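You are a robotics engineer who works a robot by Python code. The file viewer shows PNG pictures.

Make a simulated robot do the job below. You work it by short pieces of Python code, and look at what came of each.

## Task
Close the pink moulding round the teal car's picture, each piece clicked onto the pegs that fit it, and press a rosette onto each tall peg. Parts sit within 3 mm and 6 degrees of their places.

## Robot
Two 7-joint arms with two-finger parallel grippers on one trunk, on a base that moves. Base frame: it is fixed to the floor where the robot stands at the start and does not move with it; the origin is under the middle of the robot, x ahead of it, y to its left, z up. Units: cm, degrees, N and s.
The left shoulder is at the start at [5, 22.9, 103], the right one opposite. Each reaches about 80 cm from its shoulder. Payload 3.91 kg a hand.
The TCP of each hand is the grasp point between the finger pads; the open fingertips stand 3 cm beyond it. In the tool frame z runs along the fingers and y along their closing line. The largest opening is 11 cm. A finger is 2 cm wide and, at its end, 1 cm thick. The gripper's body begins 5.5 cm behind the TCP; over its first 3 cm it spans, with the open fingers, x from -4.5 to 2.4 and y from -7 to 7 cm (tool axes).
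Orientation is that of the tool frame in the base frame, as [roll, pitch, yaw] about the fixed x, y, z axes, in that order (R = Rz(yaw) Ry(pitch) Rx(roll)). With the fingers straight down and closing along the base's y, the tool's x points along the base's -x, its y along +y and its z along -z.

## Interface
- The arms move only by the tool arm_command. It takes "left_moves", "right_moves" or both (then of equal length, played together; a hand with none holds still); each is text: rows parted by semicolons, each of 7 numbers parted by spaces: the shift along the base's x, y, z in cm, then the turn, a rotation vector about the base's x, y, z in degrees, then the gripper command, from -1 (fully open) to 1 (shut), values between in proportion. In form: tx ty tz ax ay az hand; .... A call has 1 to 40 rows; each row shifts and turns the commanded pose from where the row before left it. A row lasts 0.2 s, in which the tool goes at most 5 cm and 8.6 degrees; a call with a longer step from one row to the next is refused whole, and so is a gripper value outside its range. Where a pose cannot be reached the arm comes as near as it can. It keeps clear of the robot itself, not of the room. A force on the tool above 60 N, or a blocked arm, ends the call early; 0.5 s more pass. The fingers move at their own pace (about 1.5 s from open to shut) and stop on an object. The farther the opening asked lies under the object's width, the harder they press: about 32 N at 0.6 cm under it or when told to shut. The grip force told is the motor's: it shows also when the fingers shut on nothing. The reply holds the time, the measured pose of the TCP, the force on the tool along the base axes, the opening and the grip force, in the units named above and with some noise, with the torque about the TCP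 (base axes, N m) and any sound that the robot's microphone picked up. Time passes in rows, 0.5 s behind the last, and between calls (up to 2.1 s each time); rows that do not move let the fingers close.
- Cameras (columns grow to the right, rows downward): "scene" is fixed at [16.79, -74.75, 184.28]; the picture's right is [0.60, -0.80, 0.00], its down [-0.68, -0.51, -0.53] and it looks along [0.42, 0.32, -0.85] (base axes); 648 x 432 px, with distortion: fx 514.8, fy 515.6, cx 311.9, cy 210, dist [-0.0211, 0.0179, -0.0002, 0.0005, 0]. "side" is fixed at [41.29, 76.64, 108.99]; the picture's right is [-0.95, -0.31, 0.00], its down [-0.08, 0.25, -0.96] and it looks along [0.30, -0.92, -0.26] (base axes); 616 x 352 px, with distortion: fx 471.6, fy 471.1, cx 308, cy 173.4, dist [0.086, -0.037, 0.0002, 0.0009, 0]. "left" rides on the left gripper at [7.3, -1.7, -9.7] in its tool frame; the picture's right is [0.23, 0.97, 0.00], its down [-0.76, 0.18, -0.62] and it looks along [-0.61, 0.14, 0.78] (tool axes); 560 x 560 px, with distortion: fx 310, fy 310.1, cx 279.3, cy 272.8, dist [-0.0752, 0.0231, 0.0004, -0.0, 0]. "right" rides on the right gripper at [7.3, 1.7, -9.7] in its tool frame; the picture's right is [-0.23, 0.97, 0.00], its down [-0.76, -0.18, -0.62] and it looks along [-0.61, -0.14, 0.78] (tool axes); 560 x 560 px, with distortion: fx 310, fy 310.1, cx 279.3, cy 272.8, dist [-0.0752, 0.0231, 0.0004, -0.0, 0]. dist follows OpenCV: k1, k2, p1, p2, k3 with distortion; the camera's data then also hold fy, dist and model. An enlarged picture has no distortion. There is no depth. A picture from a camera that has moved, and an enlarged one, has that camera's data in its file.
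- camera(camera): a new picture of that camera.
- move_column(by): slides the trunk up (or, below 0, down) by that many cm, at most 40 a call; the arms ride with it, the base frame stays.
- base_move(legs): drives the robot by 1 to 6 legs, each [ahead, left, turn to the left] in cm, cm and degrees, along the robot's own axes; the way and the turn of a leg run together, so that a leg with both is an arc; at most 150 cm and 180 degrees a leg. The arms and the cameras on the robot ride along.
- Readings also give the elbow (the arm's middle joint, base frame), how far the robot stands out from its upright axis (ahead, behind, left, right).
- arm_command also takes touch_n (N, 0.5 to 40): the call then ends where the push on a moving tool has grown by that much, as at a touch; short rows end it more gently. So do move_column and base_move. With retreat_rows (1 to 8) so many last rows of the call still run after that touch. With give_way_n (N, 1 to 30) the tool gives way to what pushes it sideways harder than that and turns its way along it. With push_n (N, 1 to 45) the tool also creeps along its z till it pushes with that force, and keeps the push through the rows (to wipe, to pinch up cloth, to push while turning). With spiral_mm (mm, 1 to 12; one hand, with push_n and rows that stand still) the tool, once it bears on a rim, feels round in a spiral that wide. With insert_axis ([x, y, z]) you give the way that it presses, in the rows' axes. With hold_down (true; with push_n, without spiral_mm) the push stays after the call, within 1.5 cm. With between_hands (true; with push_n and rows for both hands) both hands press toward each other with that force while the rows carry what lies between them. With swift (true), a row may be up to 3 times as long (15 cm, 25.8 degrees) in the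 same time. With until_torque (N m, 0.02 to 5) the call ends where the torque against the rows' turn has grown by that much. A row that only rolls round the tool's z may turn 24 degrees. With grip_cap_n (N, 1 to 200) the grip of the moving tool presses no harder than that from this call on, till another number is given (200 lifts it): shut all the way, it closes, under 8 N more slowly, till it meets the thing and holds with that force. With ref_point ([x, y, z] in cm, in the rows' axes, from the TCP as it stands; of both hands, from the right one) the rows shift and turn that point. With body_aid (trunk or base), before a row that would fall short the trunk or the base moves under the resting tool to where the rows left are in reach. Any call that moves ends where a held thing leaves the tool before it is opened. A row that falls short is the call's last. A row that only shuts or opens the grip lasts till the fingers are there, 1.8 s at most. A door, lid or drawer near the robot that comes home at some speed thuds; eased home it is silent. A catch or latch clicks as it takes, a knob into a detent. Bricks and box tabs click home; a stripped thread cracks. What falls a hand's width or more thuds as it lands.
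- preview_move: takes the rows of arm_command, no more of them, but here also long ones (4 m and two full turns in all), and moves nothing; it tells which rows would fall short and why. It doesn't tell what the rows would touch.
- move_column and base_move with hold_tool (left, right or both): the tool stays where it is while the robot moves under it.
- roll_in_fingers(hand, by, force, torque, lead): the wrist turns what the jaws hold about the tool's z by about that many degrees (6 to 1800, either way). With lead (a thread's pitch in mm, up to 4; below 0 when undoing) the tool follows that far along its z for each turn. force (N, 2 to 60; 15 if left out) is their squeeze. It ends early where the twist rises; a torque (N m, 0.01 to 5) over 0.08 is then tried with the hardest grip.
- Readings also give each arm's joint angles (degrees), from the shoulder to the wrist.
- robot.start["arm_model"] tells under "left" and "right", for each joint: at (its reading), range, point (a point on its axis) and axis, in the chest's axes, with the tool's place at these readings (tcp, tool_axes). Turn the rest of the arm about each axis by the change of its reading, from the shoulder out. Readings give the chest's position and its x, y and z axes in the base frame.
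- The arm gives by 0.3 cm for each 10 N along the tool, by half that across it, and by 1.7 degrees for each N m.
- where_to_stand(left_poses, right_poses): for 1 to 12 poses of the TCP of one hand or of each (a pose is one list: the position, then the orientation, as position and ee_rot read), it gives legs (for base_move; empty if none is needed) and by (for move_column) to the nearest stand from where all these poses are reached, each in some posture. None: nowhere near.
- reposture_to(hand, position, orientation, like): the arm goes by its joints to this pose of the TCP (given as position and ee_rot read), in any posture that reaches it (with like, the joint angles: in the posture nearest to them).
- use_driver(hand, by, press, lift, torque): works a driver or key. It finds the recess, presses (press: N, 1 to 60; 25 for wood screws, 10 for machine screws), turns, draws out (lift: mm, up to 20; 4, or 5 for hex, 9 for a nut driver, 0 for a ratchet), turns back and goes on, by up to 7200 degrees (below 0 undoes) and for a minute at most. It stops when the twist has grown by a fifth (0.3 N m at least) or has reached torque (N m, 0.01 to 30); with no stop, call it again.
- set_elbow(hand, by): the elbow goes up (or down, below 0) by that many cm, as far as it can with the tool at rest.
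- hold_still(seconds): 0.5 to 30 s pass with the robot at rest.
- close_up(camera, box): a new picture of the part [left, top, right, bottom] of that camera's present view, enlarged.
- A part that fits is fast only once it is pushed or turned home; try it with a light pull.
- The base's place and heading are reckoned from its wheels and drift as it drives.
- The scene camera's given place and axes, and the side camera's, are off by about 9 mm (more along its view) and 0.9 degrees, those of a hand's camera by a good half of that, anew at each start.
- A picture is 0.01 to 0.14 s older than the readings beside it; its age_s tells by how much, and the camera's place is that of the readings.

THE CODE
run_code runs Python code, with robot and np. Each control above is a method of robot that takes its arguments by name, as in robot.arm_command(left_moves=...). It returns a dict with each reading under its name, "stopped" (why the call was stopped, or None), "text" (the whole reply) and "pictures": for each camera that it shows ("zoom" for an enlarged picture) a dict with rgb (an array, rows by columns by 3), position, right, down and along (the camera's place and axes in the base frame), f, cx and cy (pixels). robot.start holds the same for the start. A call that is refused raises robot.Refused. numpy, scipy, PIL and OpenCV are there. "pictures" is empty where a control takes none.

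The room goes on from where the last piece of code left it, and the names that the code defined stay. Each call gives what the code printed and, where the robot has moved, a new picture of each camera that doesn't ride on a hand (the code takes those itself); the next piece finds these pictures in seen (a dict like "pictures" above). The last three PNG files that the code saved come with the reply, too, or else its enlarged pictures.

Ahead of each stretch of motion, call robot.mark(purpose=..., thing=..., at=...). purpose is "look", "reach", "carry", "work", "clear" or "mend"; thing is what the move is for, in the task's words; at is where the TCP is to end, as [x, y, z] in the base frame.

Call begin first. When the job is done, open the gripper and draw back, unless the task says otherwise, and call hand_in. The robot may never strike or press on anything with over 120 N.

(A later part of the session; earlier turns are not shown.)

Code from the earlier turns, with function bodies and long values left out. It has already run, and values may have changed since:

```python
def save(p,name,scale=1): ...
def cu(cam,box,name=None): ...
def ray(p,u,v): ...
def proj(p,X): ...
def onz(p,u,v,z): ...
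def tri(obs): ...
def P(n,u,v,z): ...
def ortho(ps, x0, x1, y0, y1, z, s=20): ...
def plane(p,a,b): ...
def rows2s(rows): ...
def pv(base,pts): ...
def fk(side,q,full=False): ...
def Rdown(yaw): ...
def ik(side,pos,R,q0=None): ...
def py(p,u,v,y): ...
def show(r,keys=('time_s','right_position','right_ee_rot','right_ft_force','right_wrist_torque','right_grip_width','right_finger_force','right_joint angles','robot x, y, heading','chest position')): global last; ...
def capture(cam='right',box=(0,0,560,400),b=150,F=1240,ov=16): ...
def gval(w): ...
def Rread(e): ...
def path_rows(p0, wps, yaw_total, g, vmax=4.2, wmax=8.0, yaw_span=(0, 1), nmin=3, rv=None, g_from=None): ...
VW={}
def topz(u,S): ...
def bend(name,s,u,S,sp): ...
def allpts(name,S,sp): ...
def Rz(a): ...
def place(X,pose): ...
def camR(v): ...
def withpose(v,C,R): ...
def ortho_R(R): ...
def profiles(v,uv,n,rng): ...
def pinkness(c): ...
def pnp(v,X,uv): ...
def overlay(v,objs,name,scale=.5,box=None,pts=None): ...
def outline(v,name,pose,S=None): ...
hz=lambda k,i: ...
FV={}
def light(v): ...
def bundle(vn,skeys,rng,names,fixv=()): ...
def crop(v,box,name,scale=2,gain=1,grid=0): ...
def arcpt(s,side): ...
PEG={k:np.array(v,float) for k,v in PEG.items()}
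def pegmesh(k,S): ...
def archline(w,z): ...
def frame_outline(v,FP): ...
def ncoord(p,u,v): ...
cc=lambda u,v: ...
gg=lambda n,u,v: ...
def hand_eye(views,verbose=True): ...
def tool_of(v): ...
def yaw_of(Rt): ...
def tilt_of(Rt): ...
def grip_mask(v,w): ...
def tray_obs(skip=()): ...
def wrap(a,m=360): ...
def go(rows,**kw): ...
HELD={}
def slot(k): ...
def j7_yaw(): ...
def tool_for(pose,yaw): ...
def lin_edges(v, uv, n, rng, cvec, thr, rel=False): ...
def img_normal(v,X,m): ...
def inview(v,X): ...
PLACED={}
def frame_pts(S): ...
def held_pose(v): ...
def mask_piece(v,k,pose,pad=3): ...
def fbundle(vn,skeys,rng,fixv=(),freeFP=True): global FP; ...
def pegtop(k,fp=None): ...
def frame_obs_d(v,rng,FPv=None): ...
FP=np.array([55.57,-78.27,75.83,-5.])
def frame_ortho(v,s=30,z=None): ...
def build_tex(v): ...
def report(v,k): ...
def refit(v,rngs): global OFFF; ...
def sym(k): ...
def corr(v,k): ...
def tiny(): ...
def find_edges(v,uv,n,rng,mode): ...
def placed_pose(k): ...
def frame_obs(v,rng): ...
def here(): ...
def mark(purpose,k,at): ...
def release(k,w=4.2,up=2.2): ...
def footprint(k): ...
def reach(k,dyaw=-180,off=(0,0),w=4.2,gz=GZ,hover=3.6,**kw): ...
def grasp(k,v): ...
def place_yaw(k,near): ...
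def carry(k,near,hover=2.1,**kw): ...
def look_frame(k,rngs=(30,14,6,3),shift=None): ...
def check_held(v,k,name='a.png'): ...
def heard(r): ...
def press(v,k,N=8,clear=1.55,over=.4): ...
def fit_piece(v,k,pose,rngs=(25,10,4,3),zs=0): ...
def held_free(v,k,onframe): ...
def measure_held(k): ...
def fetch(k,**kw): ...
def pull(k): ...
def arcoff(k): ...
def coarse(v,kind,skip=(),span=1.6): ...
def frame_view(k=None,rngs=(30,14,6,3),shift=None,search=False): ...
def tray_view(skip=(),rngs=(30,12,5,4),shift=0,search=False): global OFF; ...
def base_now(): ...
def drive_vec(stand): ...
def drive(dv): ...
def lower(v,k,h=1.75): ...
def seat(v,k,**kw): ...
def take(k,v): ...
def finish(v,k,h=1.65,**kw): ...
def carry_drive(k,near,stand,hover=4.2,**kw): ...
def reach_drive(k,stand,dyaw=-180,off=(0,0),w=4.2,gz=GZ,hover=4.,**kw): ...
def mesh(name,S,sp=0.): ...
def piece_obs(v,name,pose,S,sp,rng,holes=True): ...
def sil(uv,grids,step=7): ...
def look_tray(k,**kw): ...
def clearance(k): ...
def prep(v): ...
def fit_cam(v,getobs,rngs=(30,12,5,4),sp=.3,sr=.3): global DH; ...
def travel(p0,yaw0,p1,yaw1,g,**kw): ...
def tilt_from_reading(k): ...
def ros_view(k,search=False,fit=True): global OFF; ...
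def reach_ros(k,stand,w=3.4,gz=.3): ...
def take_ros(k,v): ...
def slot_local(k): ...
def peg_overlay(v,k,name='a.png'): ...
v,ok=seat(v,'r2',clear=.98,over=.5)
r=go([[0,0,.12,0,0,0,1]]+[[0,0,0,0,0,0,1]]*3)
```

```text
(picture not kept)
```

```python
release('r2',w=3.4)
v=reach_ros('r3',(31.5,12.5));assert v['fit'][0]>40 and v['fit'][1]<1.5
v=take_ros('r3',v);assert 2.15<last['right_grip_width']<2.45 and np.abs(HELD['t'][:2]).max()<.3 and 3.2<HELD['t'][2]<3.55
v=carry_drive('r3',-275,(31,-26.5),hover=3.,via=[[76,-8,88.5]])
```

```text
stopped: None | time_s=375.3 position=[52.1, -89.6, 83.3] ee_rot=[-179.7, 0.0, -5.5] ft_force=[-0.3, 0.4, -0.3] wrist_torque=[0.01, 0.01, 0.03] grip_width=3.41 finger_force=0.0 joint angles=[75.3, 99.1, -81.4, 54.3, -84.4, 86.7, -40.2]
    ["right joints allow a turn about the tool's z of: [210.0, -130.0]"]
stopped: None | time_s=381.1 position=[79.23, 0.94, 82.82] ee_rot=[-179.6, -0.2, -4.3] ft_force=[-0.6, -0.3, -0.2] wrist_torque=[-0.01, 0.03, -0.02] grip_width=3.41 finger_force=0.0 joint angles=[87.1, -16.8, -86.6, 50.6, -94.9, 91.1, 70.4]
    ["right joints allow a turn about the tool's z of: [100.0, -240.0]"]
stopped: None | time_s=384.0 position=[79.39, 25.59, 82.79] ee_rot=[-179.7, -0.2, -4.6] ft_force=[-0.2, 0.4, 0.3] grip_width=3.41 robot x, y, heading=[31.63, 11.86, -1.1]
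coarse [13.57  0.01  0.57] median 1.3
fit (61, 0.7) off [-0.62  1.69 -0.21]
moved by [ 0.    0.    0.   -7.61] (54, 0.23)
to go [ 0.1  -0.05 -4.12] turn 0.0 tilt [-0.31  0.2 ]
stopped: None | time_s=385.6 position=[79.4, 25.76, 78.73] ee_rot=[-180.0, 0.1, -4.3] ft_force=[-0.7, -0.3, -0.6] wrist_torque=[0.03, 0.01, 0.0] grip_width=2.28 finger_force=32.2 joint angles=[83.1, -17.4, -89.4, 48.6, -96.6, 87.8, 69.3]
    ['left_mean force: [-0.2, -0.31, 0.14]', 'right_mean force: [0.2, -0.18, 0.0]', "right joints allow a turn about the tool's z of: [100.0, -240.0]"]
fit None off [-0.62  1.69 -0.21]
piece not seen
in hand [-0.02 -0.02  3.39] (32, 0.31) free [0.44 0.1  2.41] None
yaw -275 to [ 81.7  -81.67  80.99] drive [ -0.63 -38.39   0.  ]
stopped: None | time_s=390.4 position=[82.46, -43.51, 83.94] ee_rot=[179.7, -0.1, -95.9] ft_force=[0.1, -0.5, 0.6] wrist_torque=[-0.02, 0.03, -0.03] grip_width=2.27 finger_force=31.5 joint angles=[84.1, 58.5, -77.9, 51.4, -97.0, 93.9, 87.1]
    ["right joints allow a turn about the tool's z of: [80.0, -260.0]"]
stopped: None | time_s=394.3 position=[81.47, -80.8, 84.13] ee_rot=[179.8, -0.1, -96.1] ft_force=[-0.3, -0.7, 0.0] grip_width=2.27 robot x, y, heading=[30.52, -25.6, -1.4]
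coarse [79.49  0.57  0.36] median 25.1
fit (392, 0.28, array([ 0.05,  0.19, -0.25, -0.03,  0.38,  0.49])) off [ 3.01  1.35 -0.42]
tool [ 84.46 -79.42  83.73] 85.29 tilt [ 0.13 -0.59] | piece [ 84.44 -79.42  80.34  85.29] | to slot [-0.21 -1.45 -2.9 ] -90.33
slip in hand [0.   0.   0.   0.16] (36, 0.34)
at 394 s; pictures: scene, side, h.png, g.png, a.png
```

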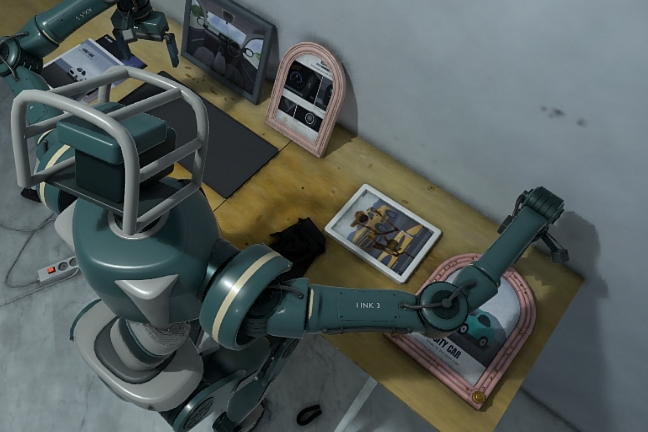

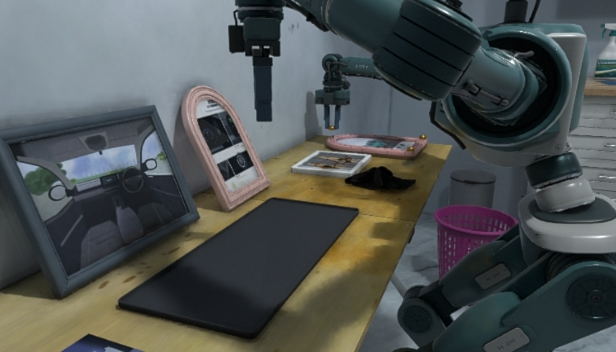

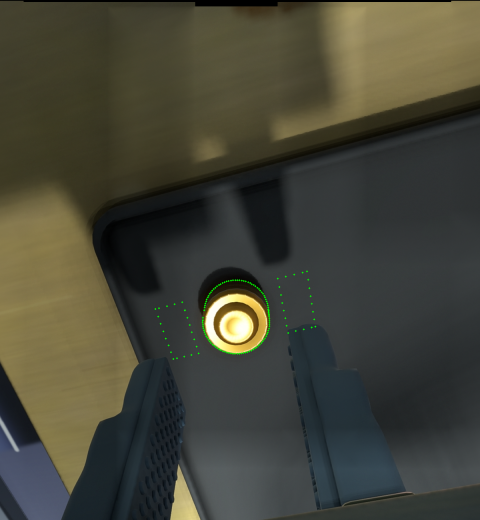

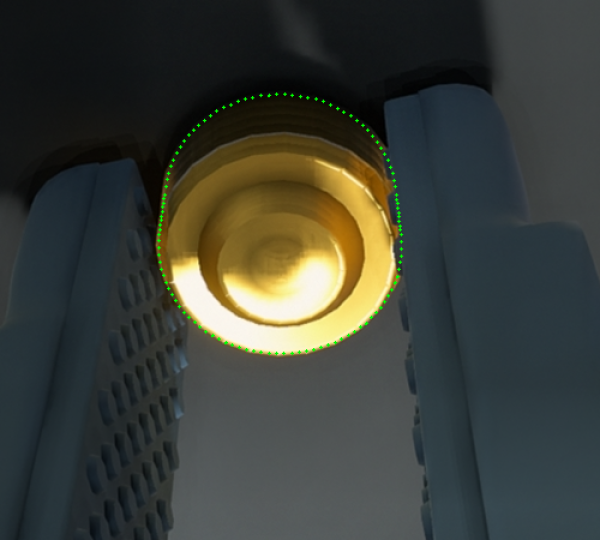

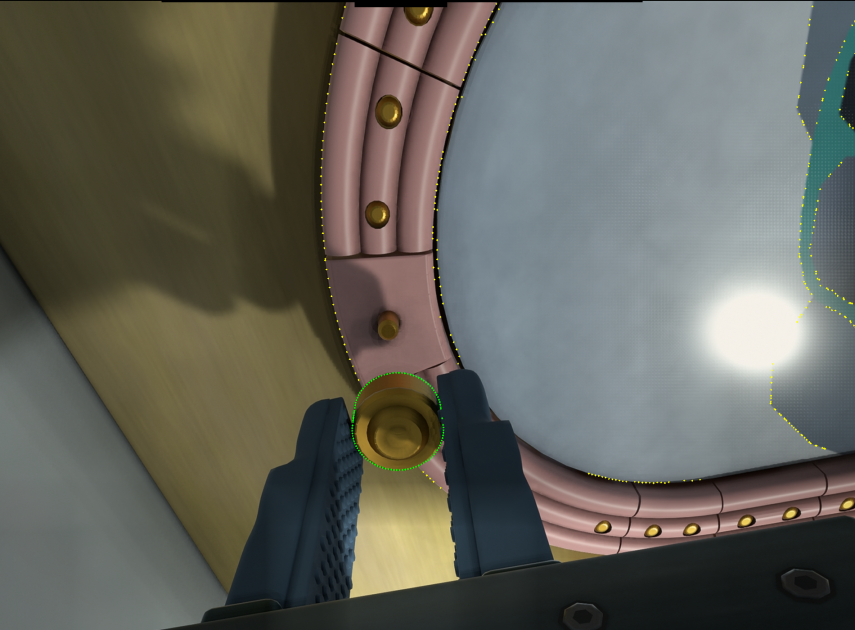

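```python
peg_overlay(v,'r3','b.png')
v=lower(v,'r3',1.15);peg_overlay(v,'r3');print(corr(v,'r3'))
```

```text
stopped: None | time_s=395.4 position=[81.16, -82.33, 82.07] ee_rot=[-179.8, 0.2, -96.1] ft_force=[0.2, -0.1, -0.2] wrist_torque=[-0.01, 0.03, -0.02] grip_width=2.27 finger_force=32.2 joint angles=[82.2, 58.4, -77.8, 48.3, -96.5, 91.3, 84.1]
    ["right joints allow a turn about the tool's z of: [80.0, -250.0]"]
fit (352, 0.34, array([ 0.27, -0.02,  0.19,  0.08,  0.02,  0.3 ])) off [ 3.25  1.37 -0.22]
tool [ 84.25 -80.94  82.  ] 85.3 tilt [-0.29  0.19] | piece [ 84.28 -80.91  78.61  85.3 ] | to slot [-0.04  0.04 -1.17] -90.34
slip in hand [ 0.   -0.    0.   -0.05] (56, 0.58)
(array([-0.03,  0.05, -1.17]), array([-0.18,  0.23,  0.  ]))
at 395 s; pictures: scene, side, b.png, a.png
```

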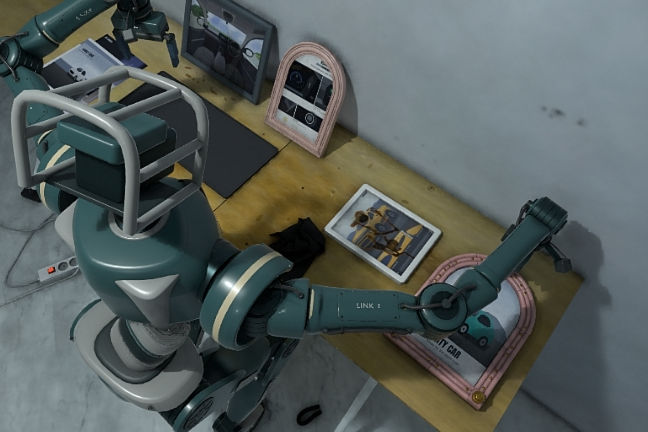

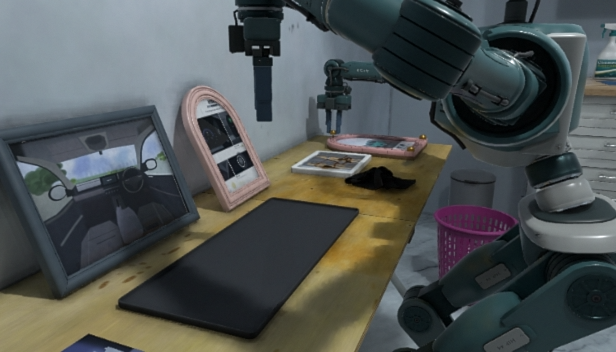

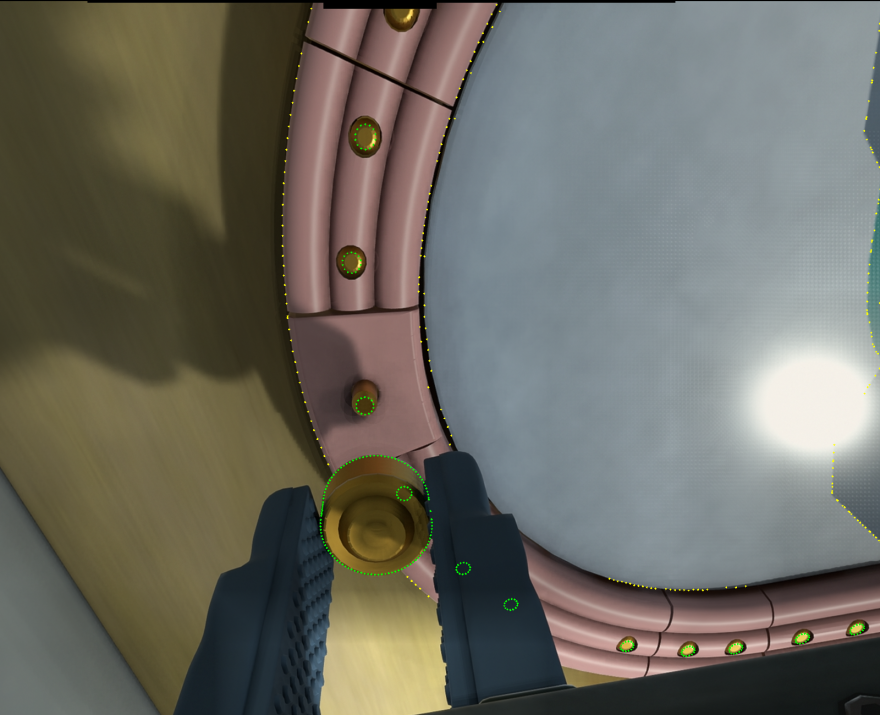

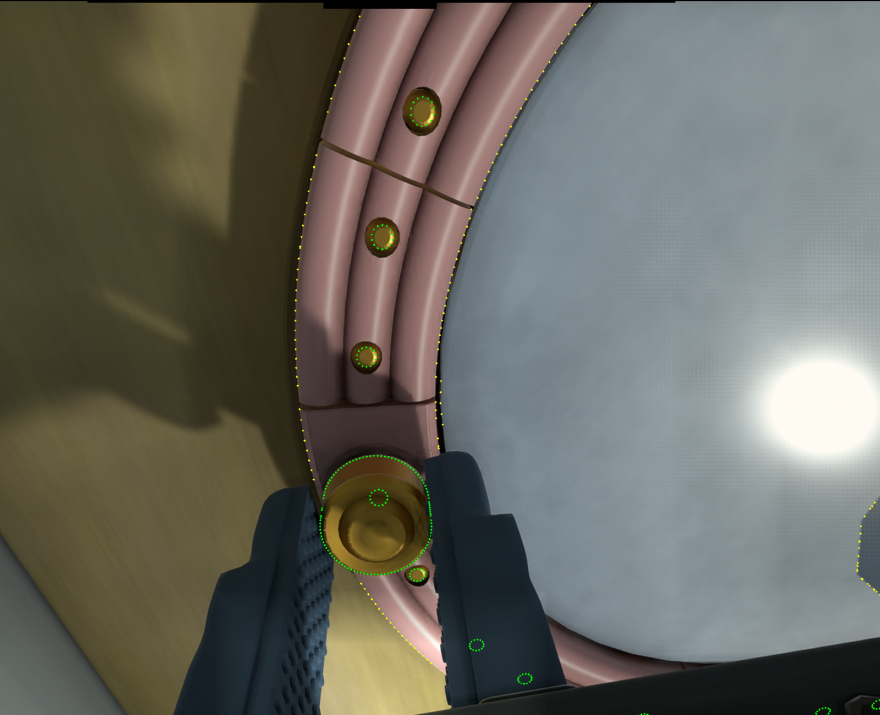

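```python
def pull(k):
    for i in range(2):
        f0=last['right_mean force'][2] if 'right_mean force' in last else last['right_ft_force'][2];up=float(np.clip((f0+2.6)/22,.15 if i==0 else .1,.45))
        r=go([[0,0,up,0,0,0,1]]+[[0,0,0,0,0,0,1]]*3);fz=r['right_mean force'][2];print('pull',round(up,2),'force',fz)
        if fz<-1.1: break
    return fz
v,ok=seat(v,'r3',clear=1.0,over=.55);print(ok)
```

```text
corr [-0.03  0.05 -1.17] [-0.13  0.16  0.  ]
stopped: stopped in row 8 (right hand): the force on the tool changed by as much as was asked; the commanded pose now lies on the row's line, as far along as the tool got | time_s=397.6 position=[81.22, -82.24, 80.95] ee_rot=[-179.9, 0.2, -96.1] ft_force=[1.5, -0.5, 0.3] wrist_torque=[-0.01, 0.09, -0.01] grip_width=2.27 finger_force=31.4 joint angles=[80.8, 58.2, -77.8, 48.1, -96.3, 89.9, 84.2]
    ["right joints allow a turn about the tool's z of: [80.0, -250.0]", 'heard: snap', "stopped in row 8 (right hand): the force on the tool changed by as much as was asked; the commanded pose now lies on the row's line, as far along as the tool got"]
fit (292, 0.3, array([-0.12, -0.02, -0.02,  0.1 ,  0.04,  0.18])) off [ 3.1   1.37 -0.23]
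tool [ 84.23 -80.87  80.76] 85.25 tilt [-0.25  0.07] | piece [ 84.25 -80.84  77.37  85.25] | to slot [-0.02 -0.03  0.08] -90.29
seated True
stopped: None | time_s=398.5 position=[81.22, -82.24, 80.95] ee_rot=[-179.9, 0.2, -96.1] ft_force=[1.3, 0.5, -2.8] wrist_torque=[-0.03, 0.09, 0.0] grip_width=2.27 finger_force=31.9 joint angles=[80.8, 58.2, -77.8, 48.2, -96.3, 89.9, 84.2]
    ['left_mean force: [0.25, -0.09, -0.23]', 'right_mean force: [0.78, -0.11, -1.98]', "right joints allow a turn about the tool's z of: [80.0, -250.0]"]
pull 0.15 force -1.98
True
at 399 s; pictures: scene, side, b.png
```

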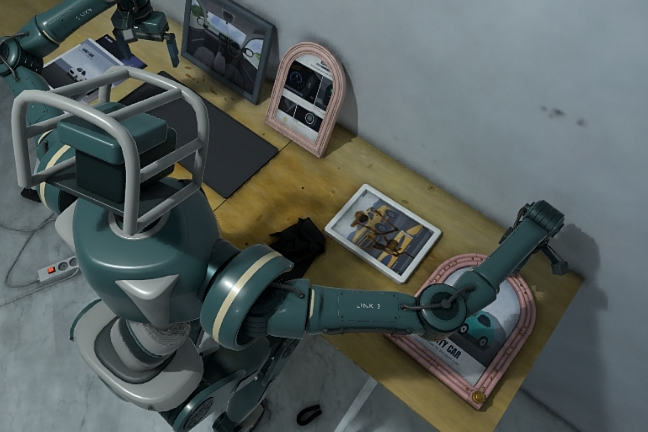

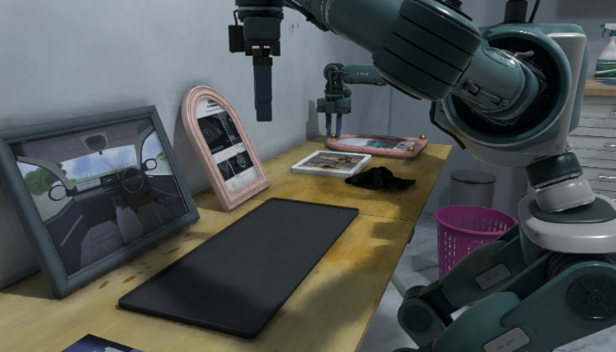

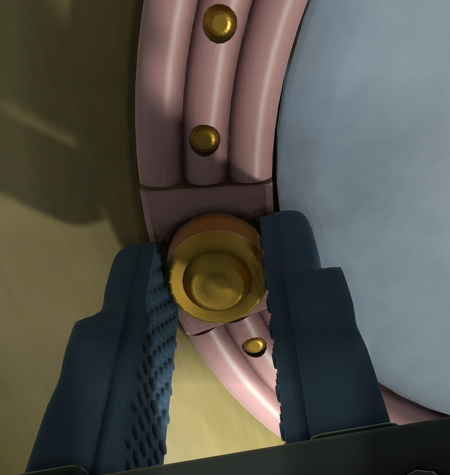

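```python
mark('clear','r3',[66,-24,97])
go([[0,0,0,0,0,0,gval(3.6)]]);PLACED['r3']=None;HELD.clear()
p0=here();rows=path_rows(p0,[[p0[0],p0[1],93],[66,-24,97]],75,gval(3.6),yaw_span=(.1,.95))
for r_ in rows[4:]: r_[6]=-1
print(robot.preview_move(right_moves=rows2s(rows))['text']);r=go(rows)
VW['endS']=capture('scene',(378,245,545,417),b=72,F=3000,ov=8)
e=withpose(VW['endS'],FV['SF']['position'],camR(FV['SF']));save(e,'a.png')
cu('side',[320,120,432,178],'b')
mv={}
for k in PLACED:
    pose=placed_pose(k) if k[0]!='r' else slot(k);q,f_=fit_piece(dict(e,onframe=True),k,pose,(3,2)) if k[0]=='r' else (pose,None)
    if k[0]=='r': print(k,(q-pose)[:3],f_)
t=np.linspace(0,2*np.pi,10,endpoint=False)
overlay(e,[place(np.c_[PEG[j][0]+.33*np.cos(t),PEG[j][1]+.33*np.sin(t),0*t+1.35],FP) for j in PEG if j[0]!='T']+[outline(e,k,slot(k)) for k in('r1','r2','r3')],'c.png',1,(100,0,1100,1005))
```

```text
stopped: None | time_s=399.4 position=[81.26, -82.26, 81.03] ee_rot=[-179.9, 0.2, -96.1] ft_force=[0.2, 0.5, 0.3] wrist_torque=[-0.01, 0.0, 0.01] grip_width=3.6 finger_force=0.0 joint angles=[80.9, 58.2, -77.8, 48.2, -96.3, 90.1, 84.2]
    ['left_mean force: [0.17, 0.07, 0.24]', 'right_mean force: [0.13, -0.12, -0.58]', "right joints allow a turn about the tool's z of: [80.0, -250.0]"]
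every row is in reach
stopped: None | time_s=403.7 position=[66.04, -23.88, 97.12] ee_rot=[-179.9, -0.1, -21.2] ft_force=[-0.4, -0.4, 0.4] wrist_torque=[-0.02, 0.02, 0.0] grip_width=10.96 finger_force=0.1 joint angles=[106.0, 11.9, -81.4, 101.5, -72.1, 98.0, 112.0]
    ["right joints allow a turn about the tool's z of: [110.0, -280.0]"]
r1 [-0.21 -0.09  0.  ] (45, 0.26)
r2 [-0.07 -0.11  0.  ] (104, 0.17)
r3 [-0.1   0.13  0.  ] (105, 0.17)
at 404 s; pictures: scene, side, a.png, b.png, c.png
```

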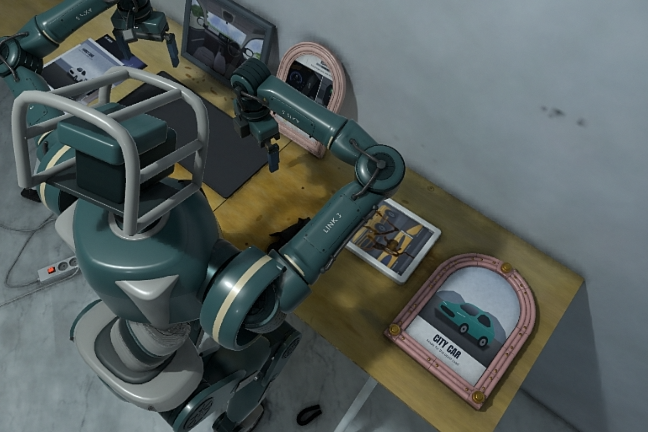

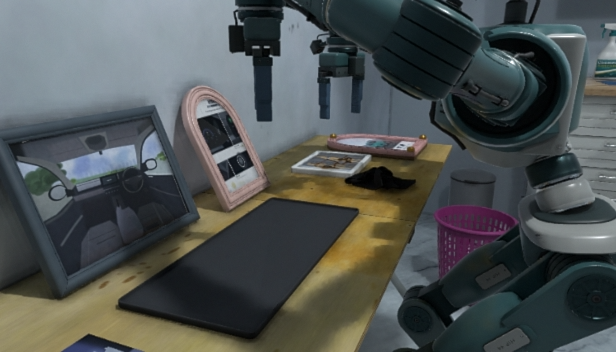

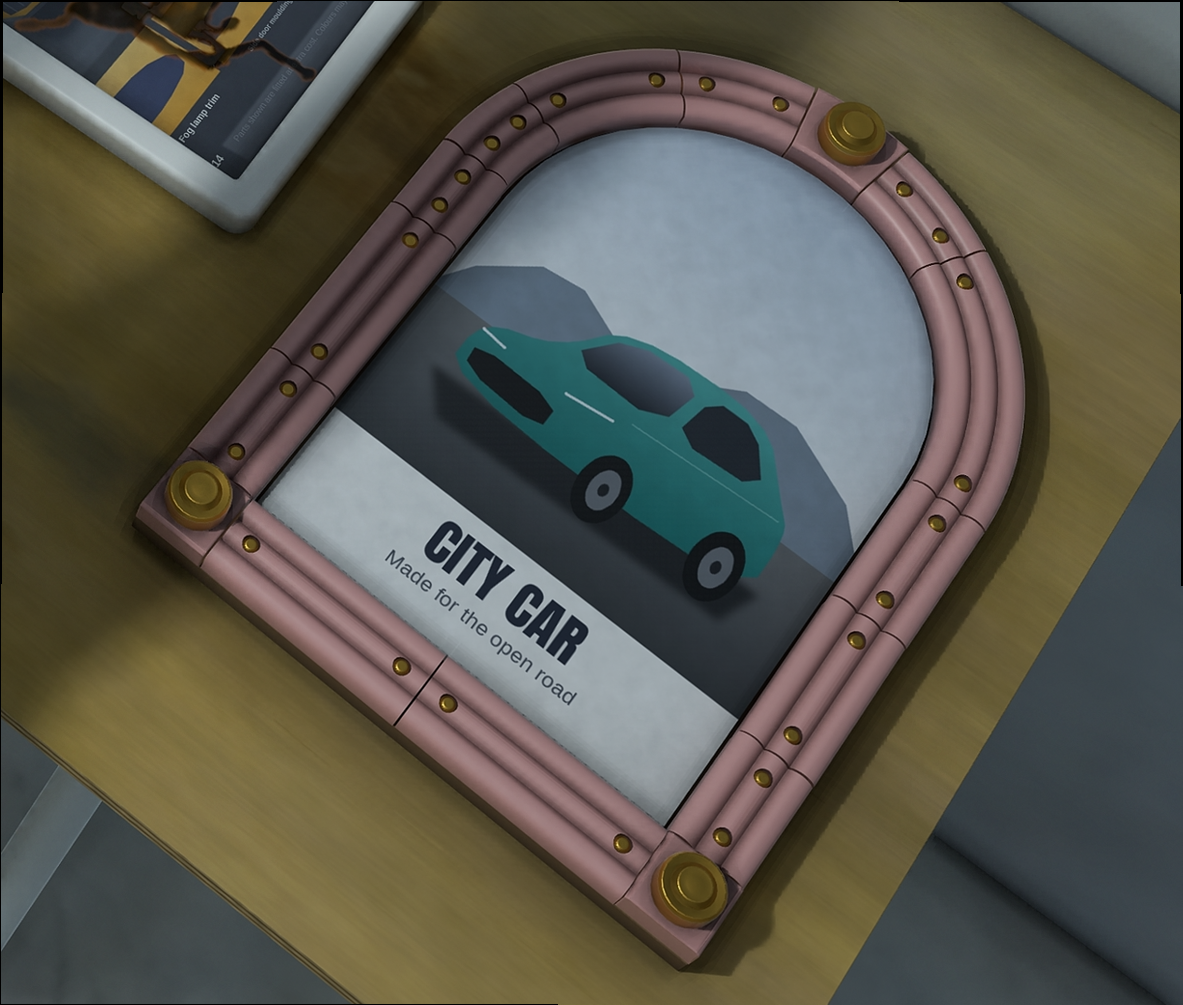

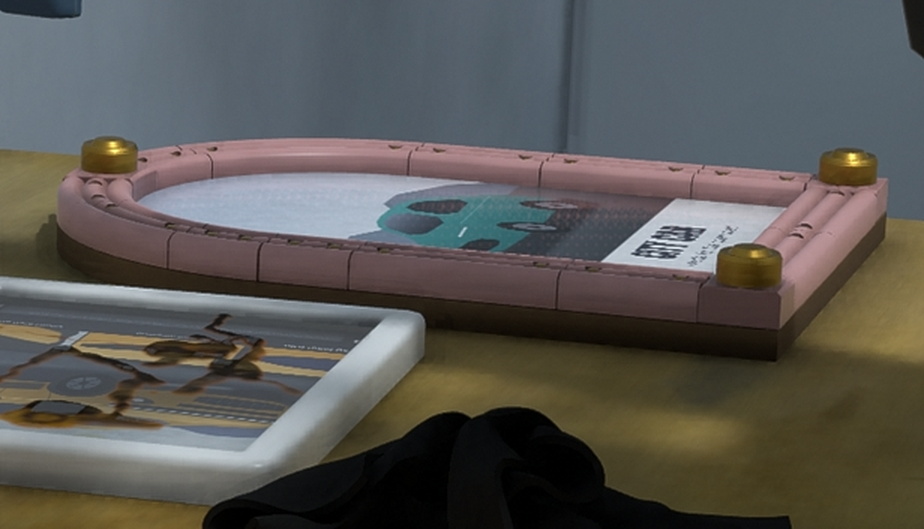

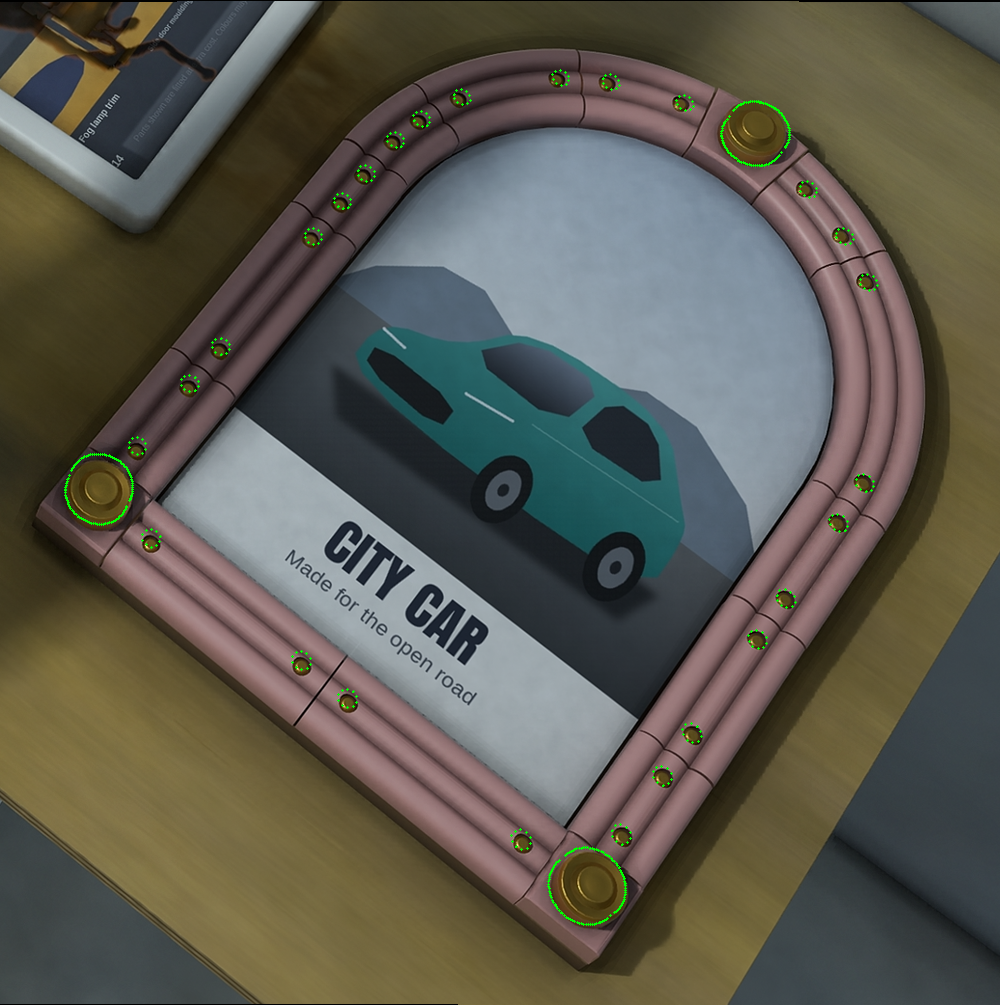

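Request:
hand_in()

```text
Handed in.
```

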